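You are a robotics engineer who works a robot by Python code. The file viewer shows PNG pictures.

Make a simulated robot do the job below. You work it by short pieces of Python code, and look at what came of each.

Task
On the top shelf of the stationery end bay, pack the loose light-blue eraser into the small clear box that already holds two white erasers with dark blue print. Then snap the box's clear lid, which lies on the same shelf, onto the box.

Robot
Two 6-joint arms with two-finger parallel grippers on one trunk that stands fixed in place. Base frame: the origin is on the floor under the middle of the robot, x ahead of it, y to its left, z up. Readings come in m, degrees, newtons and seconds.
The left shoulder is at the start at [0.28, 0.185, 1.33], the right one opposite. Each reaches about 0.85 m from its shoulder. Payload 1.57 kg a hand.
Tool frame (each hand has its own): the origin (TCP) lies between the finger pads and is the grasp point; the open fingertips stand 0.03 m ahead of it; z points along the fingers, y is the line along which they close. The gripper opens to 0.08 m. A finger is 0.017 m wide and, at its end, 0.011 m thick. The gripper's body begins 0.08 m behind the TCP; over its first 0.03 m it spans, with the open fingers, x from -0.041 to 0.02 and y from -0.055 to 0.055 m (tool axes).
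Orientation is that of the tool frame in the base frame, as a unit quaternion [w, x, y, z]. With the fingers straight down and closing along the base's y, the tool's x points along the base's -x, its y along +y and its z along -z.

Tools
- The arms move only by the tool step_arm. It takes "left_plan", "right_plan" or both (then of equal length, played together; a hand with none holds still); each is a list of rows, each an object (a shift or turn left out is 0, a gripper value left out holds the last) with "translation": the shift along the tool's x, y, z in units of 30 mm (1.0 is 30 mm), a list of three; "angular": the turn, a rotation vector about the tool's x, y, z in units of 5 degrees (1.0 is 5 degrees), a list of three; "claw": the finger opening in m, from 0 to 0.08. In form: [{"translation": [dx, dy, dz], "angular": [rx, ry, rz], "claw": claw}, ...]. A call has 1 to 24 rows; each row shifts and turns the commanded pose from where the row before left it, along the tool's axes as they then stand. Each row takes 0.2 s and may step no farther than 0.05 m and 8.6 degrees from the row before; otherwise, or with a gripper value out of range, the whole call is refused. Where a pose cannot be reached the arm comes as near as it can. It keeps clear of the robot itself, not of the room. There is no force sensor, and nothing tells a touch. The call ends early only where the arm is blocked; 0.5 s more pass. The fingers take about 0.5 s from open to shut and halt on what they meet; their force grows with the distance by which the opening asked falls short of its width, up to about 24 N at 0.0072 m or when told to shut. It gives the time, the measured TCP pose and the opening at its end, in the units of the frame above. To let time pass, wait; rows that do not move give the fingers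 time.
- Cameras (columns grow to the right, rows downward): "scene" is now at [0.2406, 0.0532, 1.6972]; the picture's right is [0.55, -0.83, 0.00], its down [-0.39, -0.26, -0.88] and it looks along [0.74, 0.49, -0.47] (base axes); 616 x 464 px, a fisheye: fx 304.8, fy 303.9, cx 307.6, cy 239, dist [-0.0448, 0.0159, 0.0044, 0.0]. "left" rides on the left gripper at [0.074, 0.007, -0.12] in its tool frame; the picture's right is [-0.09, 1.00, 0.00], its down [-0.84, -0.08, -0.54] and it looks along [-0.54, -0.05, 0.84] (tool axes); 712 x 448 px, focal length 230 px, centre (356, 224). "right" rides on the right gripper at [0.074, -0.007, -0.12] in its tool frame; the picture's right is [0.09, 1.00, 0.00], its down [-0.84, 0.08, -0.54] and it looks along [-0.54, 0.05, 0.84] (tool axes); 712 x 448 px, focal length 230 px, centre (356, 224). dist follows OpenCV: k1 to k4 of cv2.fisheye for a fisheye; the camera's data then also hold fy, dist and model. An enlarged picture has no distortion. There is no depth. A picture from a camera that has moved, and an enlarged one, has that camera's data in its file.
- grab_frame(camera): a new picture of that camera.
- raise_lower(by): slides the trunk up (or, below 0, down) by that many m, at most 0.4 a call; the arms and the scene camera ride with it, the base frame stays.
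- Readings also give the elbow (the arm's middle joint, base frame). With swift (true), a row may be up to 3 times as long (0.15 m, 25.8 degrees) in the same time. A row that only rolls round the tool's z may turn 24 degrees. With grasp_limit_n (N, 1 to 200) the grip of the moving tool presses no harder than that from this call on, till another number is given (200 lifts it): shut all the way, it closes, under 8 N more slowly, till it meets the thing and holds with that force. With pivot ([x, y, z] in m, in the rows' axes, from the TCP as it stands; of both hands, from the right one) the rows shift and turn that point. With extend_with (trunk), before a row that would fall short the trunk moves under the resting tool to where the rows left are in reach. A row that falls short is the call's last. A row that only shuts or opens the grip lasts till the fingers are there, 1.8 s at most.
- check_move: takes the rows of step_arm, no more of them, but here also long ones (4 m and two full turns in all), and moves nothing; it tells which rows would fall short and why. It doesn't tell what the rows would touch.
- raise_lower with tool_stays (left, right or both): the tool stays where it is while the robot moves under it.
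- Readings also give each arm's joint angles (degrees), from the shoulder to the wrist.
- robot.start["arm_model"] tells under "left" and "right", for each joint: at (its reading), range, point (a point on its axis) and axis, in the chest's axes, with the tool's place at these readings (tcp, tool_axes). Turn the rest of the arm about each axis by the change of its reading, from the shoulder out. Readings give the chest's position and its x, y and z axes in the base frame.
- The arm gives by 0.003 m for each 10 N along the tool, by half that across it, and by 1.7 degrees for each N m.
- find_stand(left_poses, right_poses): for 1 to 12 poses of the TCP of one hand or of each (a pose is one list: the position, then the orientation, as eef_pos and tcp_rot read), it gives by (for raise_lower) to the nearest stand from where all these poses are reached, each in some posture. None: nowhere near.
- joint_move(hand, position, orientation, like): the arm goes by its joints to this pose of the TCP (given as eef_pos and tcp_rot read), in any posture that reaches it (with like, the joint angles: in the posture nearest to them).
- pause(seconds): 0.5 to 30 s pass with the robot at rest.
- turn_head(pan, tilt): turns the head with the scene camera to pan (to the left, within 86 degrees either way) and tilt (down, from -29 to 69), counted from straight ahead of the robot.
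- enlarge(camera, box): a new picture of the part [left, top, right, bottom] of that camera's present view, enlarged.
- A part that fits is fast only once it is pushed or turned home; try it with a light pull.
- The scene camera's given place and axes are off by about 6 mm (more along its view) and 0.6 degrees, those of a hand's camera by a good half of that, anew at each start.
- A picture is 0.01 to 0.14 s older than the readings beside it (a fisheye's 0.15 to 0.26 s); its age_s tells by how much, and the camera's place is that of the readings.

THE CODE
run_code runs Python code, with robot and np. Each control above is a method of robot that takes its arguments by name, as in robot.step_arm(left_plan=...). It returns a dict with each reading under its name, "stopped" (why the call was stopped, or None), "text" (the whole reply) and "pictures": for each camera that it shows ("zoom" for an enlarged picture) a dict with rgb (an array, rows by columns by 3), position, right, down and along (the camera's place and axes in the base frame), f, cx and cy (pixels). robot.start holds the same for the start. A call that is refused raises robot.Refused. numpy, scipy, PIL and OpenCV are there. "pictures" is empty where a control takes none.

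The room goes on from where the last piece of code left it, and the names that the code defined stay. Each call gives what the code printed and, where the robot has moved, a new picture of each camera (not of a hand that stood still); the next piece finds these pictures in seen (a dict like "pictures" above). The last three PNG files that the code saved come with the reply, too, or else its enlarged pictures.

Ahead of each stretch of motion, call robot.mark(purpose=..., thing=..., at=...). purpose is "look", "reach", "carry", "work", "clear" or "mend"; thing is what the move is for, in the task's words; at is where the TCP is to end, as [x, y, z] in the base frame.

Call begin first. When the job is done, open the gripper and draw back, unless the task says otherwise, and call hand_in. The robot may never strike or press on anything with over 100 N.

Request:
begin()

```text
The code runs in /workdir/runs/start0.
time: 0.0
left_eef_pos: [0.4591, 0.3868, 1.5388]
left_tcp_rot: [0.0, 0.0, 1.0, 0.001]
left_gripper_width: 0.0799
left_joint angles: [48.4, -7.1, 0.0, 83.2, 0.0, 103.8, -48.4]
left_elbow: [0.2767, 0.1793, 1.6601]
right_eef_pos: [0.5311, -0.1189, 1.547]
right_tcp_rot: [-0.001, 0.0, 1.0, 0.0]
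right_gripper_width: 0.0799
right_joint angles: [-14.8, -8.1, 0.0, 82.6, 0.0, 105.5, 14.8]
right_elbow: [0.2698, -0.1888, 1.6608]
trunk travel left (down, up): [-0.925, 0.065]
chest position: [0.2796, -0.0005, 1.3299]
chest axes: [[1.0, -0.0002, -0.0001], [0.0002, 1.0, 0.0], [0.0001, 0.0, 1.0]]
head pan, tilt: [33.4, 27.8]
at 0 s; pictures: scene, right, left
```

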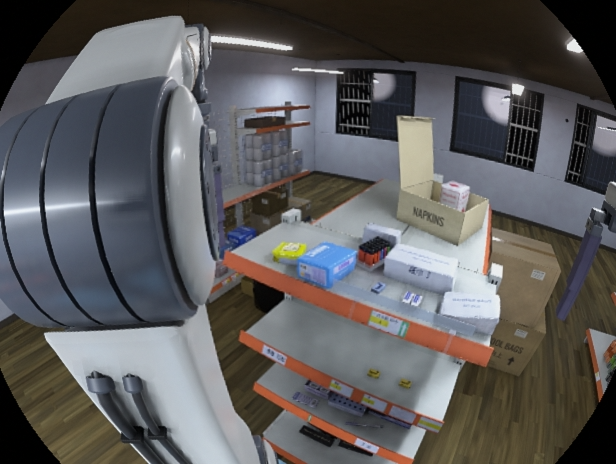

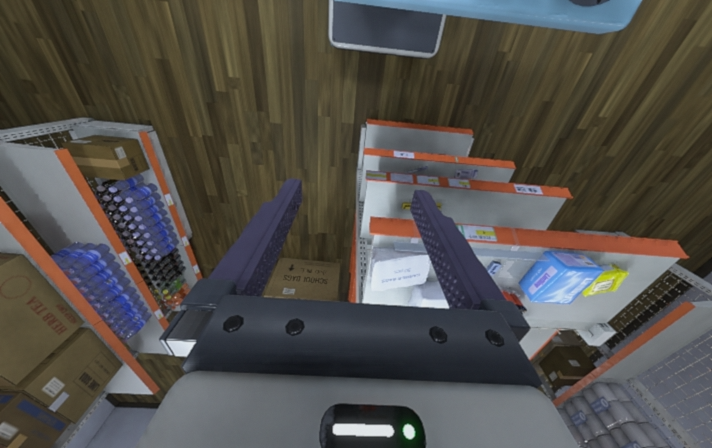

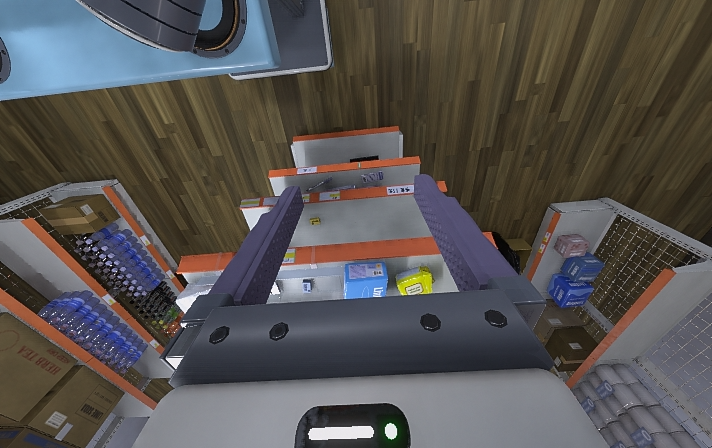

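```python
print(robot.start.keys())
for k,v in robot.start['pictures'].items():
    print(k,{a:(b if a!='rgb' else b.shape) for a,b in v.items()})
print(robot.start['arm_model'])
z=robot.enlarge(camera='scene',box=[340,255,460,345])
print(z['text'])
print({a:(b if a!='rgb' else b.shape) for a,b in z['pictures']['zoom'].items()})
z2=robot.enlarge(camera='scene',box=[210,180,520,400])
```

```text
dict_keys(['stopped', 'text', 'time', 'left_eef_pos', 'left_tcp_rot', 'left_gripper_width', 'left_joint angles', 'left_elbow', 'right_eef_pos', 'right_tcp_rot', 'right_gripper_width', 'right_joint angles', 'right_elbow', 'trunk travel left (down, up)', 'chest position', 'chest axes', 'head pan, tilt', 'pictures', 'arm_model'])
scene {'position': array([0.2406, 0.0532, 1.6972]), 'right': array([ 0.5509, -0.8346,  0.    ]), 'down': array([-0.3895, -0.2571, -0.8844]), 'along': array([ 0.7381,  0.4872, -0.4667]), 'f': 304.8, 'cx': 307.6, 'cy': 239.0, 'fy': 303.9, 'dist': array([-0.0448,  0.0159,  0.0044,  0.    ]), 'model': 'fisheye', 'age_s': 0.194, 'rgb': (464, 616, 3)}
right {'position': array([ 0.4574, -0.1256,  1.6678]), 'right': array([-9.270e-02,  9.957e-01,  9.000e-04]), 'down': array([0.8372, 0.0774, 0.5414]), 'along': array([ 0.539 ,  0.0509, -0.8408]), 'f': 229.5, 'cx': 356.0, 'cy': 224.0, 'age_s': 0.019, 'rgb': (448, 712, 3)}
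left {'position': array([0.3846, 0.3933, 1.6608]), 'right': array([0.0917, 0.9958, 0.0014]), 'down': array([ 0.8358, -0.0778,  0.5435]), 'along': array([ 0.5413, -0.0486, -0.8395]), 'f': 229.5, 'cx': 356.0, 'cy': 224.0, 'age_s': 0.02, 'rgb': (448, 712, 3)}
{'left': {'at': [48.43, -7.07, 0.0, 83.24, -0.03, 103.77, -48.45], 'range': [[-112.0, 112.0], [-18.0, 155.0], [0.0, 0.0], [2.0, 147.0], [-164.0, 164.0], [-115.0, 115.0], [-172.0, 172.0]], 'point': [[-0.0001, 0.185, -0.0999], [-0.0001, 0.185, 0.0001], [-0.0081, 0.1759, 0.0979], [-0.0036, 0.1811, 0.3306], [0.0509, 0.2425, 0.3873], [0.1785, 0.3864, 0.4347], [0.1786, 0.3865, 0.3647]], 'axis': [[-0.0001, 0.0, 1.0], [-0.7482, 0.6635, 0.0], [0.0, 0.0, 0.0], [-0.7482, 0.6635, 0.0], [-0.6443, -0.7265, -0.2391], [-0.7482, 0.6634, 0.0004], [-0.0005, -0.0011, 1.0]], 'slides': [False, False, False, False, False, False, False], 'tcp': [0.1786, 0.3867, 0.2097], 'tool_axes': [[-1.0, 0.0001, -0.0005], [0.0001, 1.0, 0.0011], [0.0005, 0.0011, -1.0]]}, 'right': {'at': [-14.79, -8.12, 0.0, 82.63, -0.01, 105.48, 14.8], 'range': [[-112.0, 112.0], [-18.0, 155.0], [0.0, 0.0], [2.0, 147.0], [-164.0, 164.0], [-115.0, 115.0], [-172.0, 172.0]], 'point': [[-0.0001, -0.185, -0.0999], [-0.0001, -0.185, 0.0001], [-0.0136, -0.1886, 0.0977], [-0.011, -0.1879, 0.3304], [0.0667, -0.1674, 0.3895], [0.2513, -0.1187, 0.4425], [0.2513, -0.1187, 0.3725]], 'axis': [[0.0001, 0.0, -1.0], [-0.2553, 0.9669, 0.0], [0.0, 0.0, 0.0], [-0.2553, 0.9669, 0.0], [0.9317, 0.246, 0.2671], [-0.2552, 0.9669, -0.0001], [0.0002, 0.0, -1.0]], 'slides': [False, False, False, False, False, False, False], 'tcp': [0.2514, -0.1187, 0.2175], 'tool_axes': [[-1.0, 0.0002, -0.0002], [0.0002, 1.0, 0.0], [0.0002, 0.0, -1.0]]}}
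4.24 times; it has an f, cx and cy of its own
{'position': array([0.2406, 0.0532, 1.6972]), 'right': array([ 0.5509, -0.8346,  0.    ]), 'down': array([-0.3895, -0.2571, -0.8844]), 'along': array([ 0.7381,  0.4872, -0.4667]), 'f': 1291.0, 'cx': -138.0, 'cy': 10.8, 'age_s': 0.194, 'rgb': (616, 616, 3)}
at 0 s; pictures: 002_zoom.png, 003_zoom.png
```

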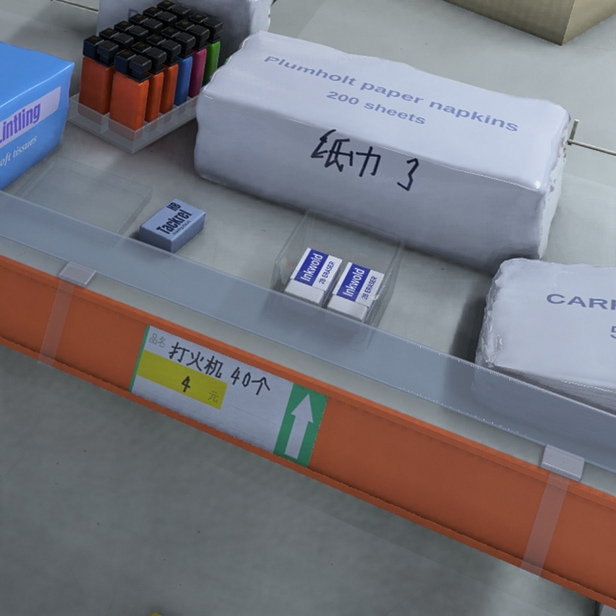

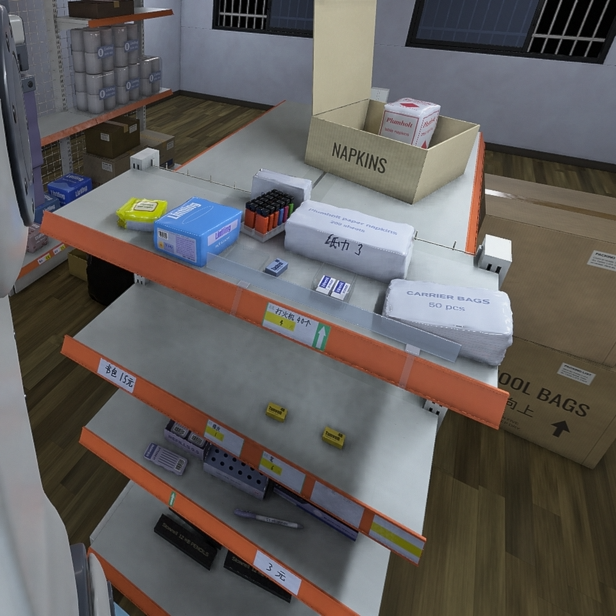

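```python
import pickle
from PIL import Image
Z={}
def zoom(name,cam,box):
    r=robot.enlarge(camera=cam,box=box); p=r['pictures']['zoom']; Z[name]=p
    print(name,r['text'],{a:(b if a!='rgb' else b.shape) for a,b in p.items()})
    return p
zoom('s_lid','scene',[335,258,395,318])
zoom('s_box','scene',[385,270,445,330])
zoom('l0','left',[245,235,365,315])
```

```text
s_lid 7.54 times; it has an f, cx and cy of its own {'position': array([0.2406, 0.0532, 1.6972]), 'right': array([ 0.5509, -0.8346,  0.    ]), 'down': array([-0.3895, -0.2571, -0.8844]), 'along': array([ 0.7381,  0.4872, -0.4667]), 'f': 2297.9, 'cx': -145.5, 'cy': -81.3, 'age_s': 0.194, 'rgb': (616, 616, 3)}
s_box 7.54 times; it has an f, cx and cy of its own {'position': array([0.2406, 0.0532, 1.6972]), 'right': array([ 0.5509, -0.8346,  0.    ]), 'down': array([-0.3895, -0.2571, -0.8844]), 'along': array([ 0.7381,  0.4872, -0.4667]), 'f': 2297.9, 'cx': -576.1, 'cy': -200.4, 'age_s': 0.194, 'rgb': (616, 616, 3)}
l0 5.60 times; it has an f, cx and cy of its own {'position': array([0.3846, 0.3933, 1.6608]), 'right': array([0.0917, 0.9958, 0.0014]), 'down': array([ 0.8358, -0.0778,  0.5435]), 'along': array([ 0.5413, -0.0486, -0.8395]), 'f': 1285.3, 'cx': 641.6, 'cy': -61.6, 'age_s': 0.02, 'rgb': (448, 712, 3)}
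at 0 s; pictures: 004_zoom.png, 005_zoom.png, 006_zoom.png
```

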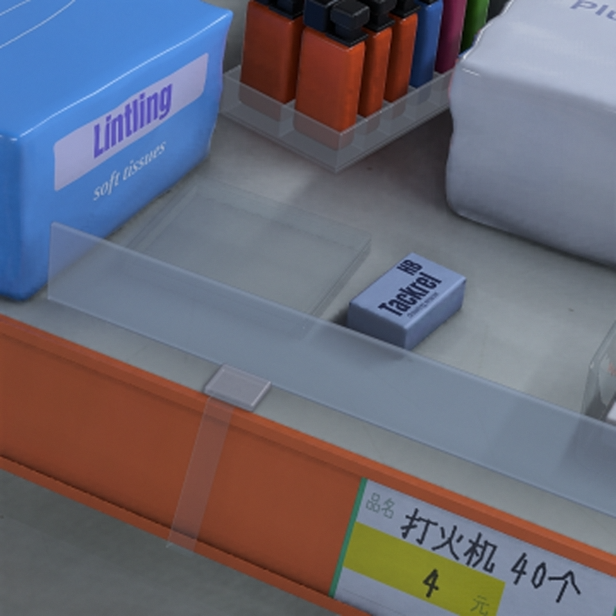

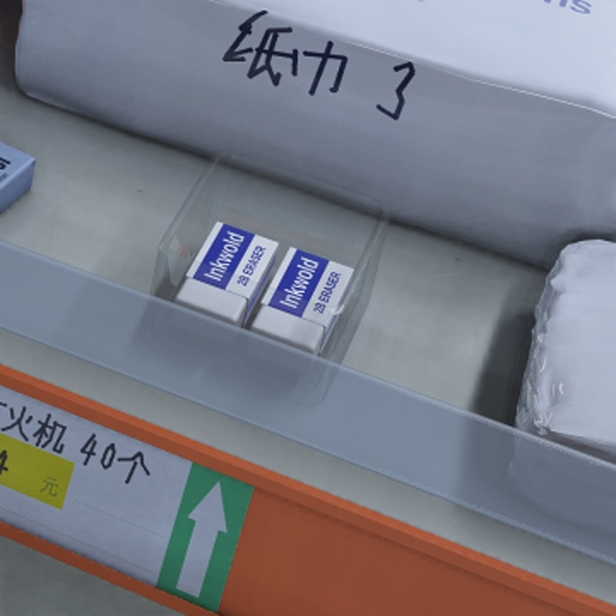

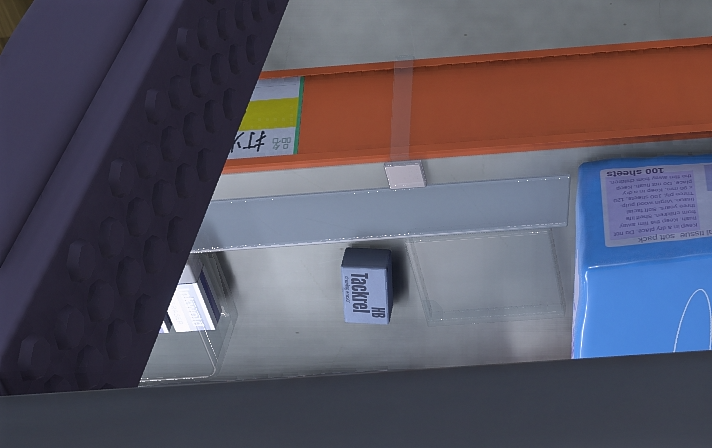

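```python
zoom('r0','right',[440,220,560,320])
zoom('r1','right',[340,195,540,335])
```

```text
r0 4.48 times; it has an f, cx and cy of its own {'position': array([ 0.4574, -0.1256,  1.6678]), 'right': array([-9.270e-02,  9.957e-01,  9.000e-04]), 'down': array([0.8372, 0.0774, 0.5414]), 'along': array([ 0.539 ,  0.0509, -0.8408]), 'f': 1028.2, 'cx': -289.1, 'cy': 17.9, 'age_s': 0.019, 'rgb': (448, 712, 3)}
r1 3.20 times; it has an f, cx and cy of its own {'position': array([ 0.4574, -0.1256,  1.6678]), 'right': array([-9.270e-02,  9.957e-01,  9.000e-04]), 'down': array([0.8372, 0.0774, 0.5414]), 'along': array([ 0.539 ,  0.0509, -0.8408]), 'f': 734.4, 'cx': 87.2, 'cy': 92.8, 'age_s': 0.019, 'rgb': (448, 712, 3)}
at 0 s; pictures: 007_zoom.png, 008_zoom.png
```

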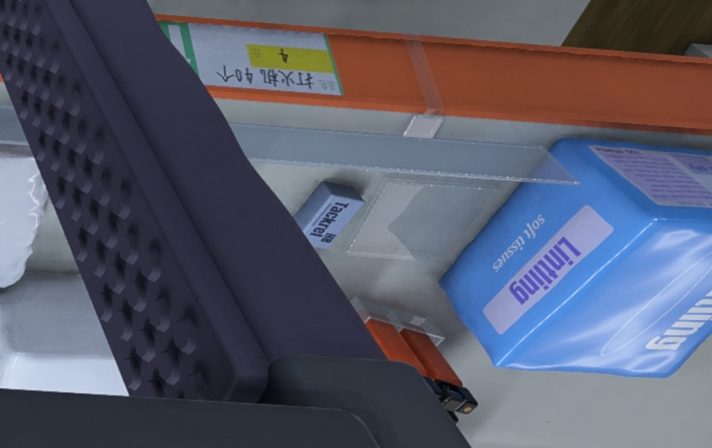

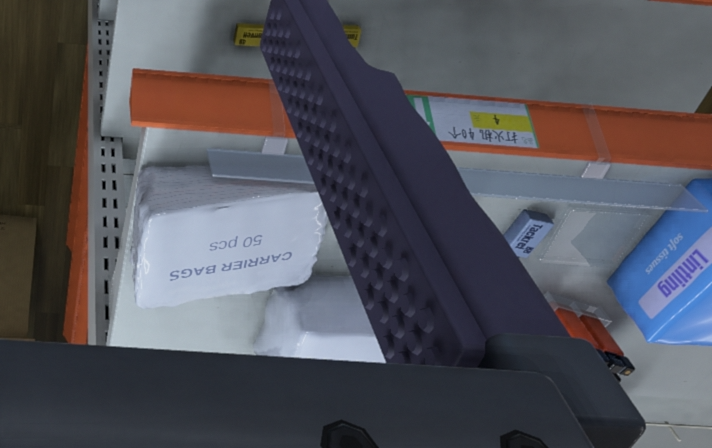

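```python
np.set_printoptions(precision=4,suppress=True)
def ray(p,u,v):
    d=p['along']+p['right']*(u-p['cx'])/p['f']+p['down']*(v-p['cy'])/p['f']
    return np.array(p['position']),d/np.linalg.norm(d)
def tri(*obs):
    A=np.zeros((3,3));b=np.zeros(3);R=[]
    for n,u,v in obs:
        o,d=ray(Z[n] if isinstance(n,str) else n,u,v);M=np.eye(3)-np.outer(d,d);A+=M;b+=M@o;R.append((o,d))
    X=np.linalg.solve(A,b)
    return X,[round(float(np.linalg.norm(np.cross(X-o,d)))*1000,1) for o,d in R]
def onz(n,u,v,z):
    o,d=ray(Z[n] if isinstance(n,str) else n,u,v);return o+d*(z-o[2])/d[2]
def proj(p,X):
    p=Z[p] if isinstance(p,str) else p
    d=np.array(X)-p['position'];w=d@p['along']
    return np.array([p['cx']+p['f']*(d@p['right'])/w,p['cy']+p['f']*(d@p['down'])/w])
print('er FL',tri(('s_lid',412,253),('l0',390,324),('r0',326,250)))
print('er FR',tri(('s_lid',466,279),('l0',344,322)))
print('er NR',tri(('s_lid',405,326),('l0',342,265),('r0',331,192)))
print('er NL',tri(('s_lid',349,302),('l0',387,267),('r0',364,200)))
print('guard top',tri(('s_lid',52,222),('l0',568,226),('r0',580,183)))
print('guard bot',tri(('s_lid',47,298),('l0',570,177),('r0',545,147)))
print('clip',tri(('s_lid',252,409),('l0',385,165),('r0',411,116)))
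print('lid FR',tri(('s_lid',371,237),('l0',429,324),('r0',347,254)))
print('lid FL',tri(('s_lid',197,178),('l0',567,316),('r0',450,262)))
```

```text
er FL (array([0.8293, 0.2372, 1.27  ]), [6.1, 2.8, 3.9])
er FR (array([0.8369, 0.2155, 1.2607]), [1.4, 1.4])
er NR (array([0.7904, 0.224 , 1.2702]), [5.0, 2.6, 3.3])
er NL (array([0.7938, 0.2431, 1.2698]), [5.3, 2.6, 3.4])
guard top (array([0.7585, 0.3273, 1.2875]), [5.2, 2.7, 3.3])
guard bot (array([0.7571, 0.3271, 1.2607]), [5.8, 2.6, 3.8])
clip (array([0.7444, 0.2509, 1.2597]), [5.1, 2.2, 3.4])
lid FR (array([0.8349, 0.2532, 1.2664]), [6.4, 3.0, 4.0])
lid FL (array([0.8386, 0.3156, 1.2635]), [5.9, 2.9, 3.7])
at 0 s; pictures: none, as the robot has not moved
```

```python
import cv2
def enh(name,box,scale=3,fn=None,clip=3.0,grid=True,lo=None,hi=None):
    p=Z[name] if isinstance(name,str) else name
    l,t,r,b=box
    im=p['rgb'][t:b,l:r].astype(np.float32)
    g=im.mean(2)
    lo_=np.percentile(g,2) if lo is None else lo; hi_=np.percentile(g,98) if hi is None else hi
    im=np.clip((im-lo_)/(hi_-lo_)*255,0,255).astype(np.uint8)
    im=cv2.resize(im,None,fx=scale,fy=scale,interpolation=cv2.INTER_CUBIC)
    im=np.ascontiguousarray(im)
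    if grid:
        for u in range((l+19)//20*20,r,20):
            x=int((u-l+0.5)*scale);cv2.line(im,(x,0),(x,8),(255,255,0),1);cv2.putText(im,str(u),(x-12,20),0,0.35,(255,255,0),1)
        for v in range((t+19)//20*20,b,20):
            y=int((v-t+0.5)*scale);cv2.line(im,(0,y),(8,y),(255,255,0),1);cv2.putText(im,str(v),(10,y+4),0,0.35,(255,255,0),1)
    if fn: Image.fromarray(im).save(fn)
    return im
enh('s_box',(120,120,420,420),3,'a.png',lo=70,hi=170)
enh('s_lid',(90,150,400,380),3,'b.png',lo=80,hi=160)
enh('l0',(380,200,600,350),4,'c.png',lo=100,hi=190)
for n,u,v,z in [('FL',220,153,1.29),('FR',388,208,1.29),('NL',158,245,1.29),('NR',333,308,1.29),('NRb',322,402,1.258),('NLb',155,345,1.258)]:
    print(n,onz('s_box',u,v,z))
```

```text
FL [0.8277 0.1603 1.29  ]
FR [0.828  0.1128 1.29  ]
NL [0.7757 0.1622 1.29  ]
NR [0.7754 0.1148 1.29  ]
NRb [0.7758 0.1121 1.258 ]
NLb [0.7735 0.1575 1.258 ]
at 0 s; pictures: a.png, b.png, c.png
```

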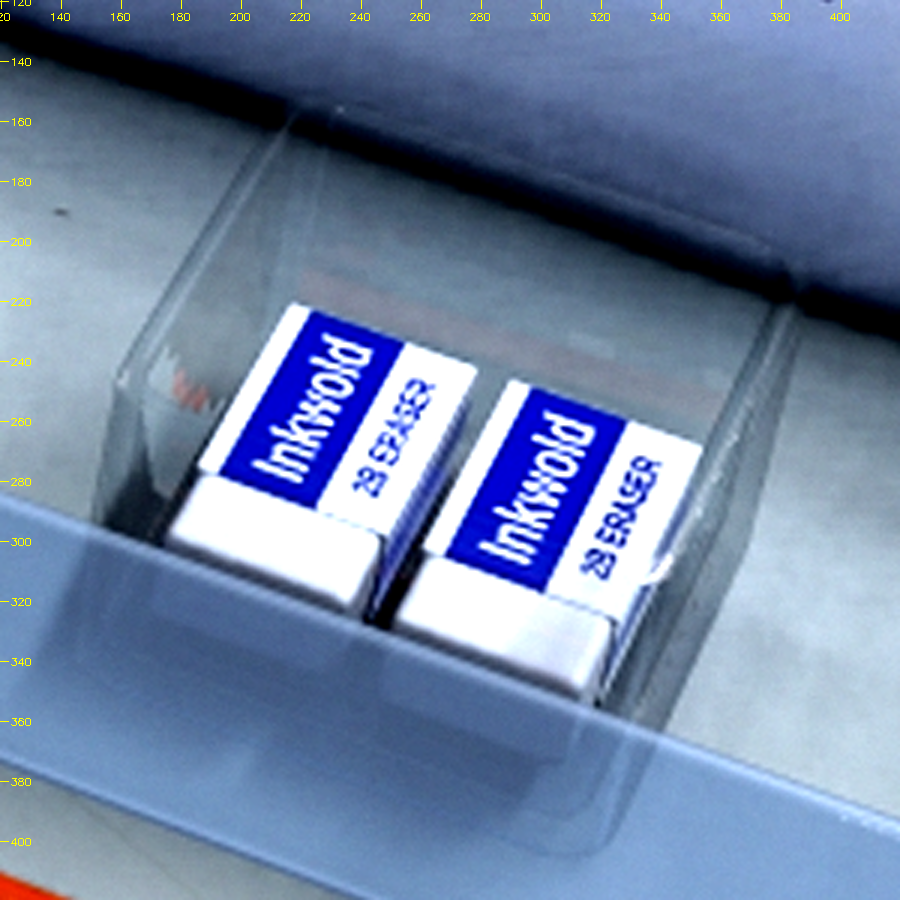

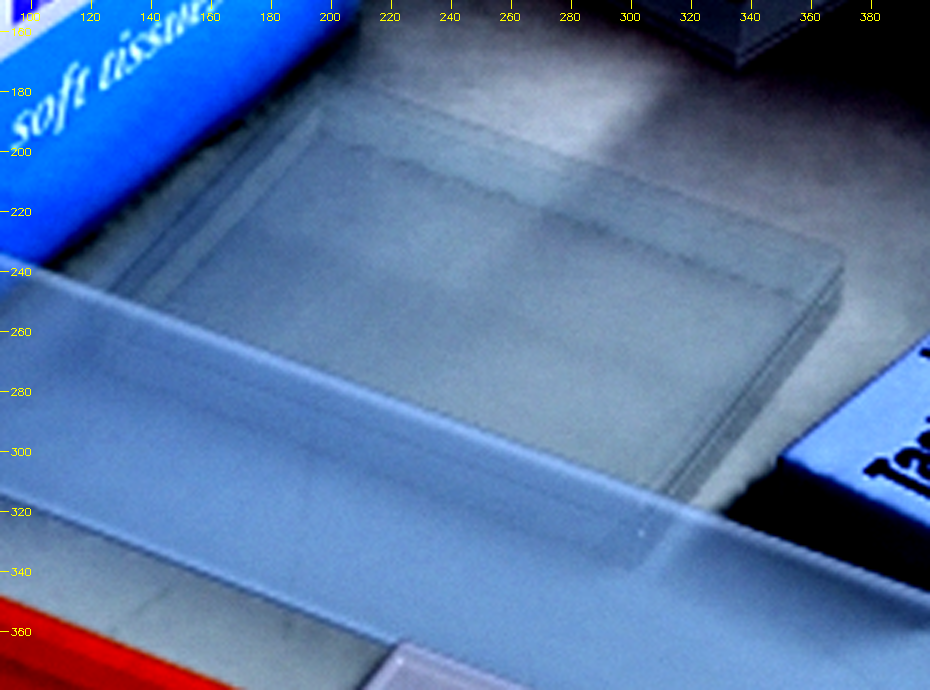

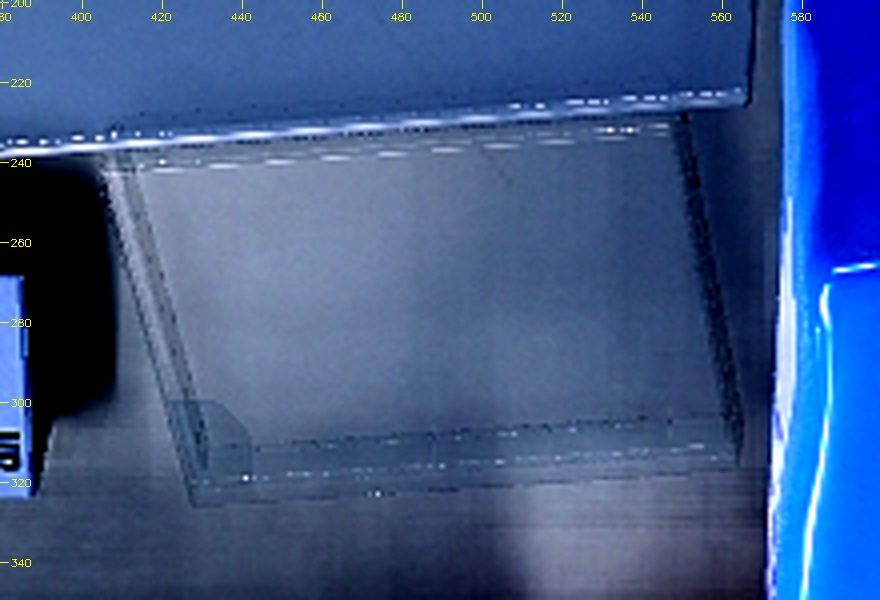

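```python
from scipy.spatial.transform import Rotation as Rot
zoom('s_fing','scene',[520,190,616,330])
zoom('l_fing','left',[160,160,560,400])
R0=Rot.from_quat([0,1,0,0])
def Ryaw(a): return Rot.from_euler('z',a,degrees=True)*R0
def q_of(R): x,y,z,w=R.as_quat(); return [w,x,y,z]
def R_of(q): return Rot.from_quat([q[1],q[2],q[3],q[0]])
poses=[[0.812,0.23,1.29]+q_of(Ryaw(-10)),[0.805,0.135,1.30]+q_of(Ryaw(0)),[0.805,0.285,1.29]+q_of(Ryaw(90)),[0.805,0.135,1.32]+q_of(Ryaw(90)),[0.805,0.285,1.29]+q_of(Ryaw(-90)),[0.805,0.135,1.32]+q_of(Ryaw(-90)),[0.80,0.23,1.40]+q_of(Ryaw(0))]
print(robot.find_stand(left_poses=poses)['text'])
```

```text
s_fing 2.16 times; it has an f, cx and cy of its own {'position': array([0.2406, 0.0532, 1.6972]), 'right': array([ 0.5509, -0.8346,  0.    ]), 'down': array([-0.3895, -0.2571, -0.8844]), 'along': array([ 0.7381,  0.4872, -0.4667]), 'f': 657.8, 'cx': -566.5, 'cy': 223.2, 'age_s': 0.194, 'rgb': (616, 616, 3)}
l_fing 1.78 times; it has an f, cx and cy of its own {'position': array([0.3846, 0.3933, 1.6608]), 'right': array([0.0917, 0.9958, 0.0014]), 'down': array([ 0.8358, -0.0778,  0.5435]), 'along': array([ 0.5413, -0.0486, -0.8395]), 'f': 408.5, 'cx': 348.9, 'cy': 124.3, 'age_s': 0.02, 'rgb': (448, 712, 3)}
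by: None
at 0 s; pictures: scene, 009_zoom.png, 010_zoom.png
```

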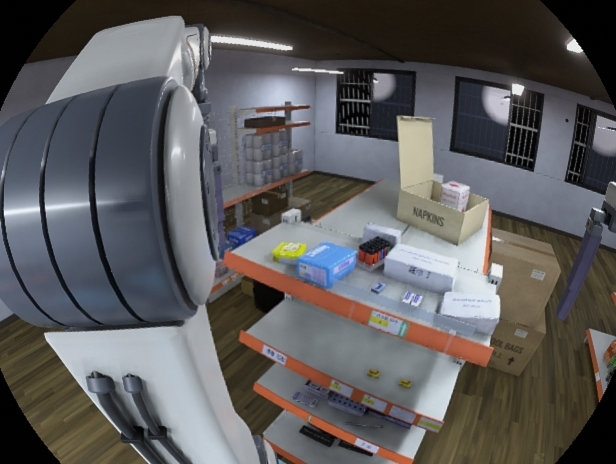

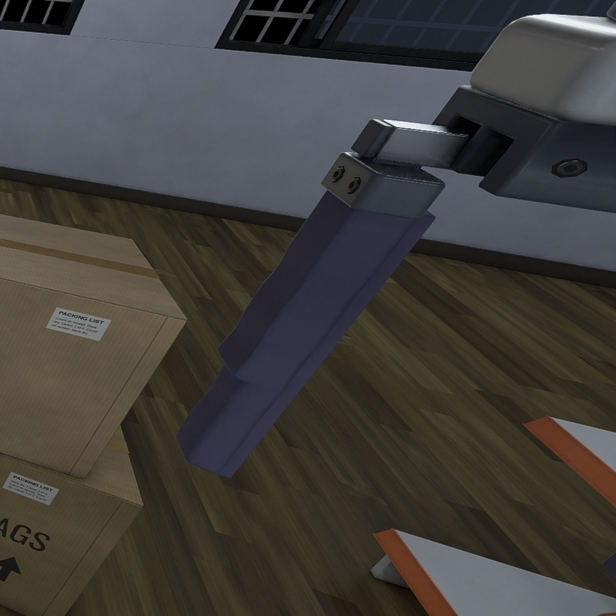

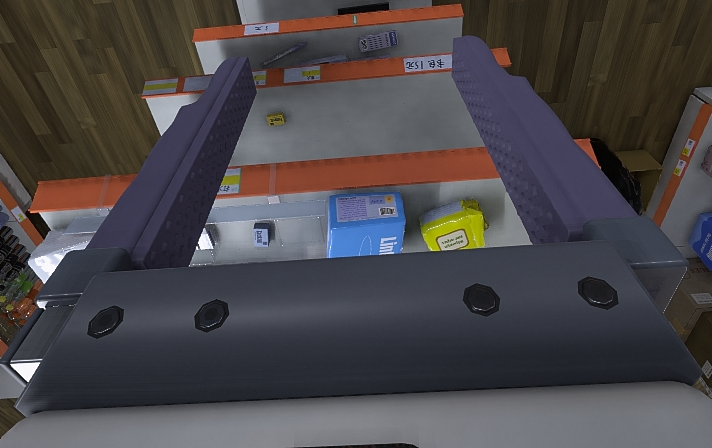

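```python
for p in poses:
    print(np.round(p,3),robot.find_stand(left_poses=[p])['text'], '| right', robot.find_stand(right_poses=[p])['text'])
```

```text
[0.812 0.23  1.29  0.    0.087 0.996 0.   ] by: 0.0 | right by: None
[0.805 0.135 1.3   0.    0.    1.    0.   ] by: 0.0 | right by: None
[ 0.805  0.285  1.29   0.    -0.707  0.707  0.   ] by: 0.0 | right by: None
[ 0.805  0.135  1.32   0.    -0.707  0.707  0.   ] by: 0.0 | right by: None
[0.805 0.285 1.29  0.    0.707 0.707 0.   ] by: 0.0 | right by: None
[0.805 0.135 1.32  0.    0.707 0.707 0.   ] by: 0.0 | right by: None
[0.8  0.23 1.4  0.   0.   1.   0.  ] by: None | right by: None
at 0 s; pictures: scene
```

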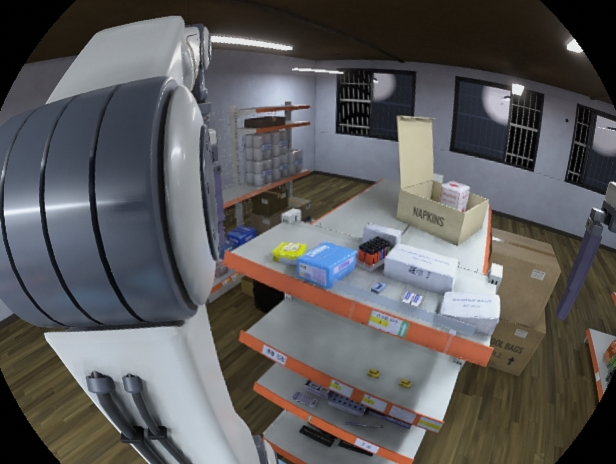

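```python
from scipy.optimize import least_squares
AM=robot.start['arm_model']['left']
chest=np.array(robot.start['chest position'])
def fk(q):
    R=np.eye(3);t=np.zeros(3)
    for i in range(7):
        a=np.array(AM['axis'][i]);
        if np.linalg.norm(a)<.5: continue
        a=a/np.linalg.norm(a);p=np.array(AM['point'][i])
        Ri=Rot.from_rotvec(a*np.radians(q[i]-AM['at'][i])).as_matrix()
        t=R@(p-Ri@p)+t;R=R@Ri
    return R@np.array(AM['tcp'])+t+chest, R@np.array(AM['tool_axes']).T
def ik(p,R,q0=None,dz=0):
    q0=np.array(AM['at'] if q0 is None else q0,float)
    def f(q):
        P,M=fk(q);return np.r_[(P+[0,0,dz]-p)*10,(Rot.from_matrix(M)*R.inv()).as_rotvec()]
    s=least_squares(f,q0);return s.x.round(1),round(float(np.abs(s.fun).max()),4)
for z in [1.29,1.32,1.34,1.36,1.38,1.40]:
    print(z,ik(np.array([0.81,0.23,z]),Ryaw(-10)),robot.find_stand(left_poses=[[0.81,0.23,z]+q_of(Ryaw(-10))])['text'])
for yaw in (90,-90):
  print(ik(np.array([0.805,0.285,1.34]),Ryaw(yaw)),ik(np.array([0.805,0.135,1.35]),Ryaw(yaw)))
```

```text
1.29 (array([  4.9,  40.8,  -0. ,  64. ,  -0. ,  75.1, -14.9]), 0.0) by: 0.0
1.32 (array([  4.9,  40.2,  -0. ,  59.3,  -0. ,  80.5, -14.9]), 0.0) by: 0.0
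1.34 (array([  4.9,  40.2,  -0. ,  55.5,  -0. ,  84.4, -14.9]), 0.0) by: 0.0
1.36 (array([  4.9,  40.5,  -0. ,  51. ,  -0. ,  88.5, -14.9]), 0.0) by: 0.0
1.38 (array([  4.9,  41.3,  -0. ,  45.6,  -0. ,  93.2, -14.9]), 0.0) by: None
1.4 (array([  4.9,  42.9,   0. ,  38.6,  -0. ,  98.5, -14.9]), 0.0) by: None
(array([10.8, 40.8,  0. , 54.3, -0. , 84.9, 79.2]), 0.0) (array([-5.4, 39. , -0. , 55.5, -0. , 85.4, 95.4]), 0.0)
(array([ 10.8,  40.8,   0. ,  54.2, 180. , -84.9,  79.2]), 0.0) (array([ -5.4,  39. ,   0. ,  55.6,  -0. ,  85.4, -84.6]), 0.0)
at 0 s; pictures: scene
```

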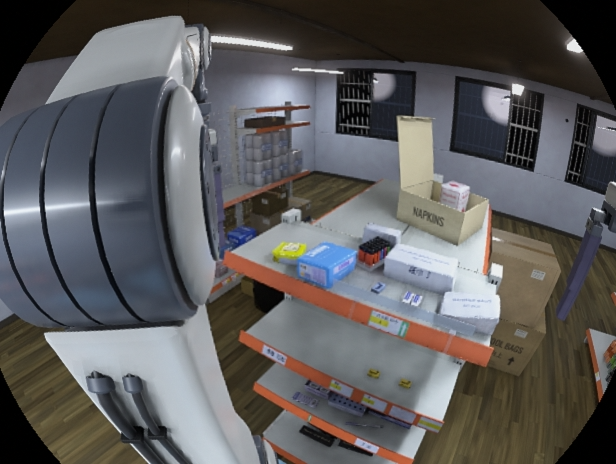

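```python
from scipy.spatial.transform import Slerp
cmd={'p':np.array(robot.start['left_eef_pos']),'R':R_of(robot.start['left_tcp_rot']),'g':0.08}
last=robot.start
def rows_for(P,Rs,G,p0=None,R0_=None):
    p=cmd['p'] if p0 is None else p0;R=cmd['R'] if R0_ is None else R0_;rows=[]
    for pi,Ri,g in zip(P,Rs,G):
        row={'translation':(R.inv().apply(pi-p)/0.03).tolist(),'angular':(np.degrees((R.inv()*Ri).as_rotvec())/5).tolist()}
        if g is not None: row['claw']=float(g)
        rows.append(row);p=pi;R=Ri
    return rows
def path(way,R1=None,n=10,g=None,ease=True,rspan=(0,1),gspan=(0,1)):
    # way: Bezier control points after the present pose
    C=[cmd['p']]+[np.array(w,float) for w in way]
    R1=cmd['R'] if R1 is None else R1
    rv=(cmd['R'].inv()*R1).as_rotvec()
    def bez(s):
        c=list(C)
        while len(c)>1:c=[(1-s)*a+s*b for a,b in zip(c[:-1],c[1:])]
        return c[0]
    ss=np.linspace(0,1,400);pts=np.array([bez(s) for s in ss]);L=np.r_[0,np.cumsum(np.linalg.norm(np.diff(pts,axis=0),axis=1))]
    P=[];Rs=[];G=[]
    for i in range(1,n+1):
        t=i/n;s=(0.35*t+0.65*(3*t*t-2*t**3)) if ease else t
        P.append(bez(np.interp(s*L[-1],L,ss)) if L[-1]>1e-9 else C[-1])
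        u=np.clip((s-rspan[0])/(rspan[1]-rspan[0]),0,1)
        Rs.append(cmd['R']*Rot.from_rotvec(rv*u))
        w=np.clip((s-gspan[0])/(gspan[1]-gspan[0]),0,1)
        G.append(None if g is None else (g if t>=gspan[0] else None))
    return P,Rs,G
def run(pth,check=False,**kw):
    global last
    P,Rs,G=pth;rows=rows_for(P,Rs,G)
    if check:
        print(robot.check_move(left_plan=rows)['text']);return
    r=robot.step_arm(left_plan=rows,**kw);last=r
    cmd['p']=np.array(P[-1]);cmd['R']=Rs[-1]
    e=np.array(r['left_eef_pos'])-cmd['p'];er=np.degrees((R_of(r['left_tcp_rot'])*cmd['R'].inv()).as_rotvec())
    print('t',r['time'],'stopped',r['stopped'],'pos',r['left_eef_pos'],'err mm',(e*1000).round(1),'rot err',er.round(2),'grip',r['left_gripper_width'],'chest z',r['chest position'][2])
    return r
pth=path([[0.70,0.26,1.46],[0.805,0.228,1.36]],Ryaw(-8),n=14,g=0.04)
run(pth,check=True)
```

```text
every row is in reach
at 0 s; pictures: scene
```

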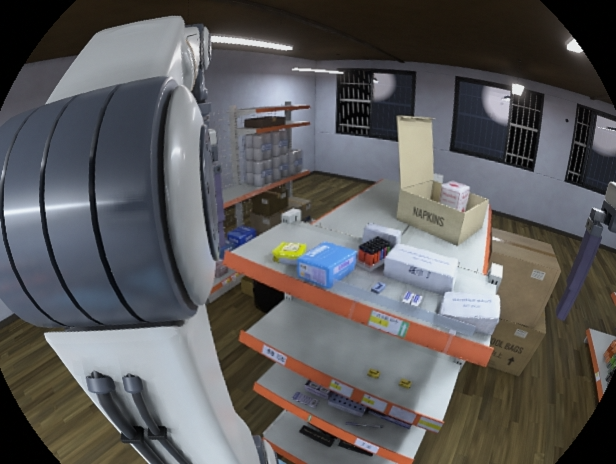

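```python
robot.mark(purpose='reach',thing='loose light-blue eraser',at=[0.812,0.230,1.292])
pth=path([[0.70,0.26,1.46],[0.811,0.229,1.355]],Ryaw(-9),n=14,g=0.034)
r=run(pth)
print(r['text'])
Z['h1']=r['pictures']['left']
```

```text
t 3.4 stopped None pos [0.8111, 0.2279, 1.3561] err mm [ 0.1 -1.1  1.1] rot err [0.01 0.11 0.17] grip 0.0346 chest z 1.3299
time: 3.4
left_eef_pos: [0.8111, 0.2279, 1.3561]
left_tcp_rot: [-0.001, 0.077, 0.997, 0.0]
left_gripper_width: 0.0346
left_joint angles: [4.7, 40.6, 0.0, 51.6, 0.0, 88.0, -13.5]
left_elbow: [0.5176, 0.2033, 1.5538]
right_eef_pos: [0.531, -0.1189, 1.547]
right_tcp_rot: [-0.001, 0.0, 1.0, 0.0]
right_gripper_width: 0.0799
right_joint angles: [-14.8, -8.1, 0.0, 82.7, 0.0, 105.4, 14.8]
right_elbow: [0.2698, -0.1888, 1.6608]
left joints allow a turn about the tool's z of: [150.0, -180.0]
trunk travel left (down, up): [-0.925, 0.065]
chest position: [0.2795, -0.0005, 1.3299]
chest axes: [[1.0, 0.0, 0.0], [0.0, 1.0, 0.0], [0.0, 0.0, 1.0]]
head pan, tilt: [33.4, 27.8]
Traceback (most recent call last):
  File "code10", line 6, in <module>
    Z['h1']=r['pictures']['left']
            ~~~~~~~~~~~~~^^^^^^^^
KeyError: 'left'
at 3 s; pictures: scene, left
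```

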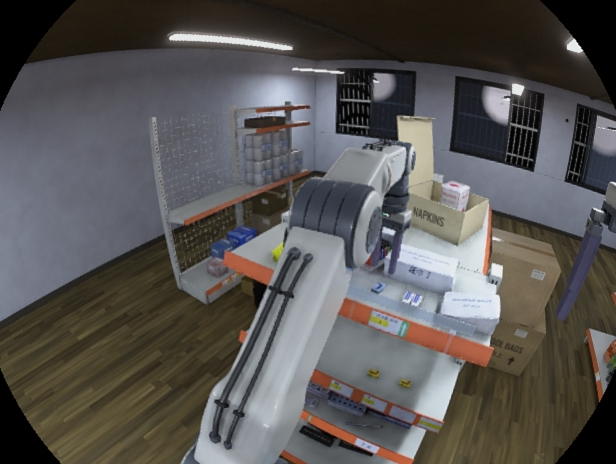

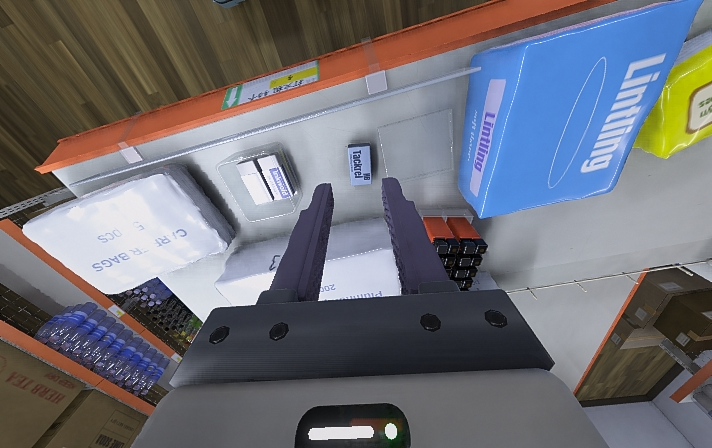

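```python
Z['h1']=seen['left']
zoom('h1_er','left',[310,130,410,200])
zoom('h1_lid','left',[360,100,480,190])
zoom('h1_box','left',[200,135,320,230])
```

```text
h1_er 6.40 times; it has an f, cx and cy of its own {'position': array([0.7394, 0.2471, 1.4767]), 'right': array([ 0.2448,  0.9696, -0.0004]), 'down': array([ 0.8165, -0.2059,  0.5394]), 'along': array([ 0.5229, -0.1324, -0.842 ]), 'f': 1468.9, 'cx': 330.4, 'cy': 601.6, 'age_s': 0.038, 'rgb': (448, 712, 3)}
h1_lid 4.98 times; it has an f, cx and cy of its own {'position': array([0.7394, 0.2471, 1.4767]), 'right': array([ 0.2448,  0.9696, -0.0004]), 'down': array([ 0.8165, -0.2059,  0.5394]), 'along': array([ 0.5229, -0.1324, -0.842 ]), 'f': 1142.5, 'cx': 37.4, 'cy': 617.2, 'age_s': 0.038, 'rgb': (448, 712, 3)}
h1_box 4.72 times; it has an f, cx and cy of its own {'position': array([0.7394, 0.2471, 1.4767]), 'right': array([ 0.2448,  0.9696, -0.0004]), 'down': array([ 0.8165, -0.2059,  0.5394]), 'along': array([ 0.5229, -0.1324, -0.842 ]), 'f': 1082.3, 'cx': 808.7, 'cy': 419.7, 'age_s': 0.038, 'rgb': (448, 712, 3)}
at 3 s; pictures: 039_zoom.png, 040_zoom.png, 041_zoom.png
```

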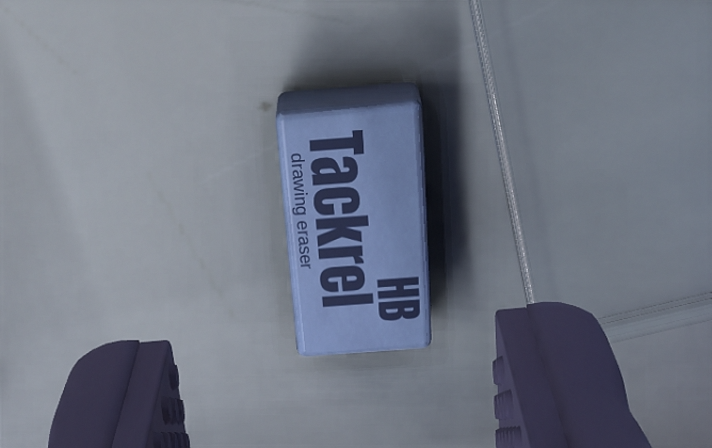

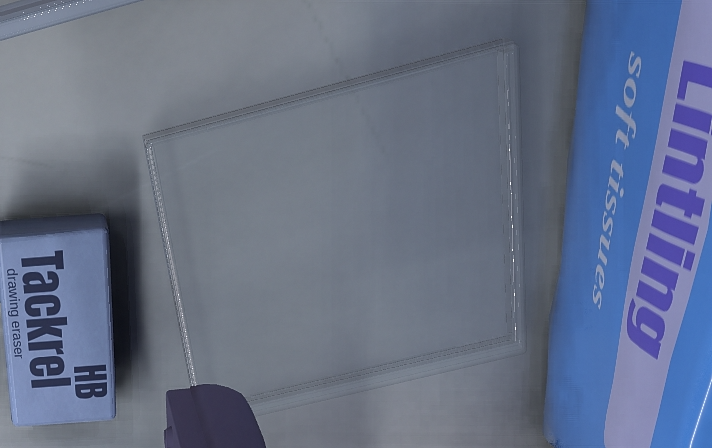

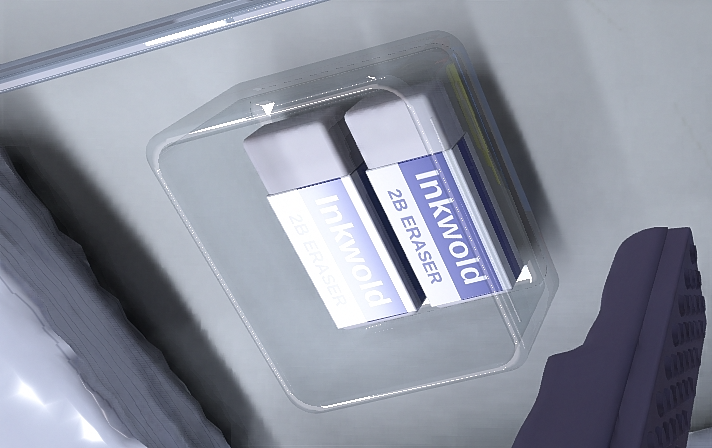

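```python
print('er FL',tri(('l0',390,324),('h1_er',431,346)),tri(('s_lid',412,253),('h1_er',431,346)))
print('er FR',tri(('l0',344,322),('h1_er',298,356)),tri(('s_lid',466,279),('h1_er',298,356)))
print('er NR',tri(('l0',342,265),('h1_er',277,114)),tri(('s_lid',405,326),('h1_er',277,114)))
print('er NL',tri(('l0',387,267),('h1_er',421,103)),tri(('s_lid',349,302),('h1_er',421,103)))
print('white1 FL',tri(('s_box',218,220),('h1_box',497,292)))
print('white2 FR',tri(('s_box',354,267),('h1_box',336,329)))
print('white2 band NR',tri(('s_box',324,326),('h1_box',267,195)))
def ortho(name,z,cx,cy,half=0.05,res=0.000125,fn=None,lo=None,hi=None):
    p=Z[name] if isinstance(name,str) else name
    n=int(2*half/res)
    # picture up = +x, picture left = +y
    xs=cx+half-(np.arange(n)+.5)*res; ys=cy+half-(np.arange(n)+.5)*res
    X,Y=np.meshgrid(xs,ys,indexing='ij');D=np.stack([X,Y,np.full_like(X,z)],-1)-p['position']
    w=D@p['along'];u=p['cx']+p['f']*(D@p['right'])/w;v=p['cy']+p['f']*(D@p['down'])/w
    im=cv2.remap(p['rgb'],u.astype(np.float32),v.astype(np.float32),cv2.INTER_CUBIC).astype(np.float32)
    if lo is not None: im=(im-lo)/(hi-lo)*255
    im=np.ascontiguousarray(np.clip(im,0,255).astype(np.uint8))
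    for k in range(int(np.ceil((cx-half)*100)),int((cx+half)*100)+1):
        r=int((cx+half-k/100)/res);cv2.line(im,(0,r),(12,r),(255,255,0),1);cv2.line(im,(n-12,r),(n,r),(255,255,0),1);cv2.putText(im,'%.2f'%(k/100),(14,r+4),0,0.4,(255,255,0),1)
    for k in range(int(np.ceil((cy-half)*100)),int((cy+half)*100)+1):
        c=int((cy+half-k/100)/res);cv2.line(im,(c,0),(c,12),(255,255,0),1);cv2.line(im,(c,n-12),(c,n),(255,255,0),1);cv2.putText(im,'%.2f'%(k/100),(c-14,25),0,0.4,(255,255,0),1)
    if fn: Image.fromarray(im).save(fn)
    return im
ortho('h1_lid',1.266,0.81,0.28,fn='a.png',lo=70,hi=170);ortho('h1_box',1.29,0.81,0.14,fn='b.png',lo=60,hi=230);ortho('s_box',1.29,0.81,0.14,fn='c.png',lo=70,hi=170);
```

```text
er FL (array([0.8251, 0.241 , 1.2755]), [0.4, 0.4]) (array([0.8322, 0.2367, 1.2631]), [4.0, 4.0])
er FR (array([0.8214, 0.2215, 1.2761]), [0.1, 0.1]) (array([0.8286, 0.2168, 1.263 ]), [3.3, 3.3])
er NR (array([0.7876, 0.2277, 1.2745]), [0.2, 0.2]) (array([0.7911, 0.2232, 1.2668]), [3.8, 3.8])
er NL (array([0.791 , 0.2466, 1.2742]), [0.1, 0.1]) (array([0.7948, 0.2428, 1.2656]), [4.1, 4.1])
white1 FL (array([0.8217, 0.1573, 1.2698]), [1.5, 1.5])
white2 FR (array([0.8224, 0.1187, 1.2686]), [2.1, 2.1])
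white2 band NR (array([0.7911, 0.1195, 1.2689]), [2.3, 2.3])
at 3 s; pictures: a.png, b.png, c.png
```

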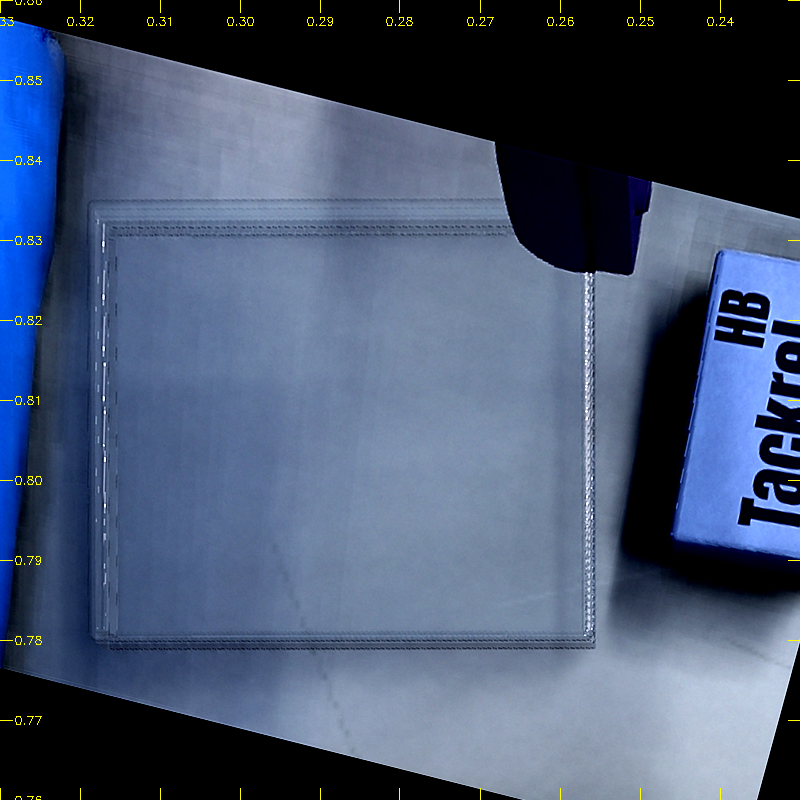

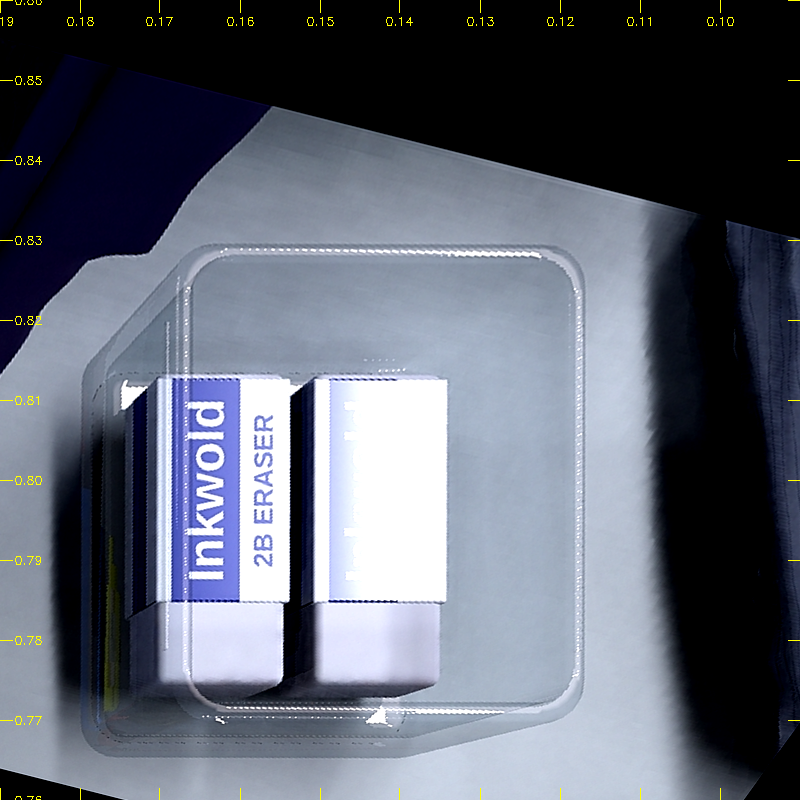

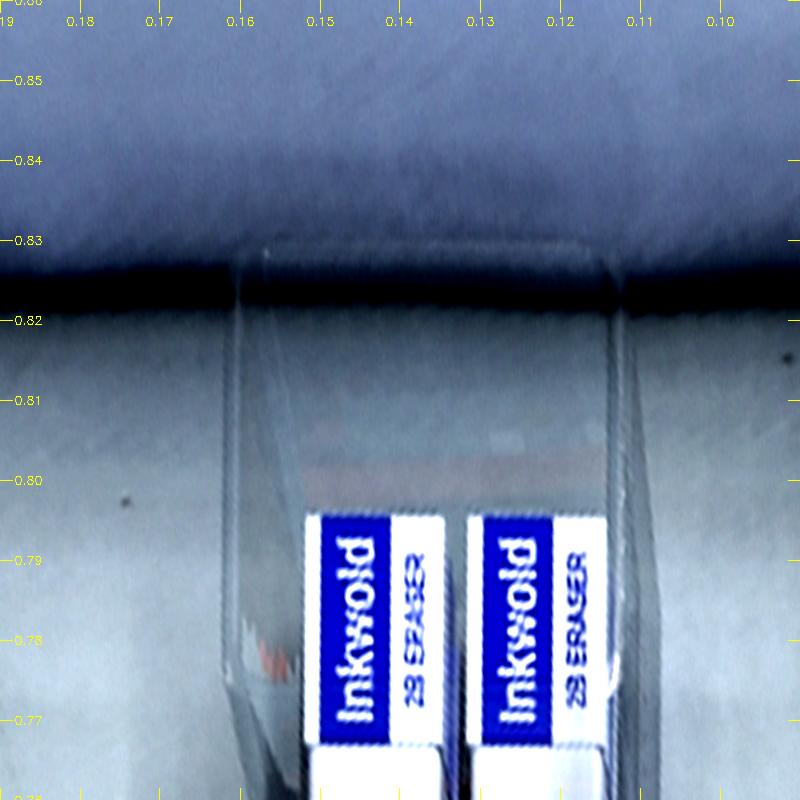

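```python
T={}
T['l0']=(np.array(robot.start['left_eef_pos']),R_of(robot.start['left_tcp_rot']))
T['h1']=(np.array(last['left_eef_pos']),R_of(last['left_tcp_rot']))
for k,n in (('l0','l0'),('h1','h1_er')):
    p,R=T[k];c=Z[n]
    print(R.inv().apply(c['position']-p),R.inv().apply(c['right']),R.inv().apply(c['down']),R.inv().apply(c['along']))
p,R=T['h1']
for s in (-1,1):
  for x in (0.0085,-0.0085):
    print(s,x,proj('h1_er',p+R.apply([x,s*0.0173,0.03])),proj('h1_er',p+R.apply([x,s*(0.0173+0.011),0.03])))
zoom('h1_f','left',[290,165,430,255])
zoom('h1_s','scene',[350,215,430,315])
zoom('h1_w','left',[200,50,500,240])
```

```text
[ 0.0745  0.0067 -0.122 ] [-0.0917  0.9958  0.0006] [-0.8358 -0.0767 -0.5437] [-0.5413 -0.0503  0.8394]
[ 0.074   0.0079 -0.1205] [-0.093   0.9957  0.0001] [-0.8374 -0.0782 -0.5411] [-0.5387 -0.0504  0.8409]
-1 0.0085 [159.0121 380.4796] [ 61.2868 388.9467]
-1 -0.0085 [181.6081 513.622 ] [ 88.9891 521.2131]
1 0.0085 [470.7818 353.4675] [571.3163 344.757 ]
1 -0.0085 [476.8644 489.4225] [572.0015 481.6249]
h1_f 4.98 times; it has an f, cx and cy of its own {'position': array([0.7394, 0.2471, 1.4767]), 'right': array([ 0.2448,  0.9696, -0.0004]), 'down': array([ 0.8165, -0.2059,  0.5394]), 'along': array([ 0.5229, -0.1324, -0.842 ]), 'f': 1142.5, 'cx': 336.1, 'cy': 293.7, 'age_s': 0.038, 'rgb': (448, 712, 3)}
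h1_s 5.65 times; it has an f, cx and cy of its own {'position': array([0.2405, 0.0532, 1.6973]), 'right': array([ 0.5511, -0.8345,  0.    ]), 'down': array([-0.3894, -0.2571, -0.8845]), 'along': array([ 0.7381,  0.4874, -0.4666]), 'f': 1721.3, 'cx': -190.9, 'cy': 145.2, 'age_s': 0.179, 'rgb': (616, 616, 3)}
h1_w 2.36 times; it has an f, cx and cy of its own {'position': array([0.7394, 0.2471, 1.4767]), 'right': array([ 0.2448,  0.9696, -0.0004]), 'down': array([ 0.8165, -0.2059,  0.5394]), 'along': array([ 0.5229, -0.1324, -0.842 ]), 'f': 541.2, 'cx': 370.1, 'cy': 410.3, 'age_s': 0.038, 'rgb': (448, 712, 3)}
at 3 s; pictures: 042_zoom.png, 043_zoom.png, 044_zoom.png
```

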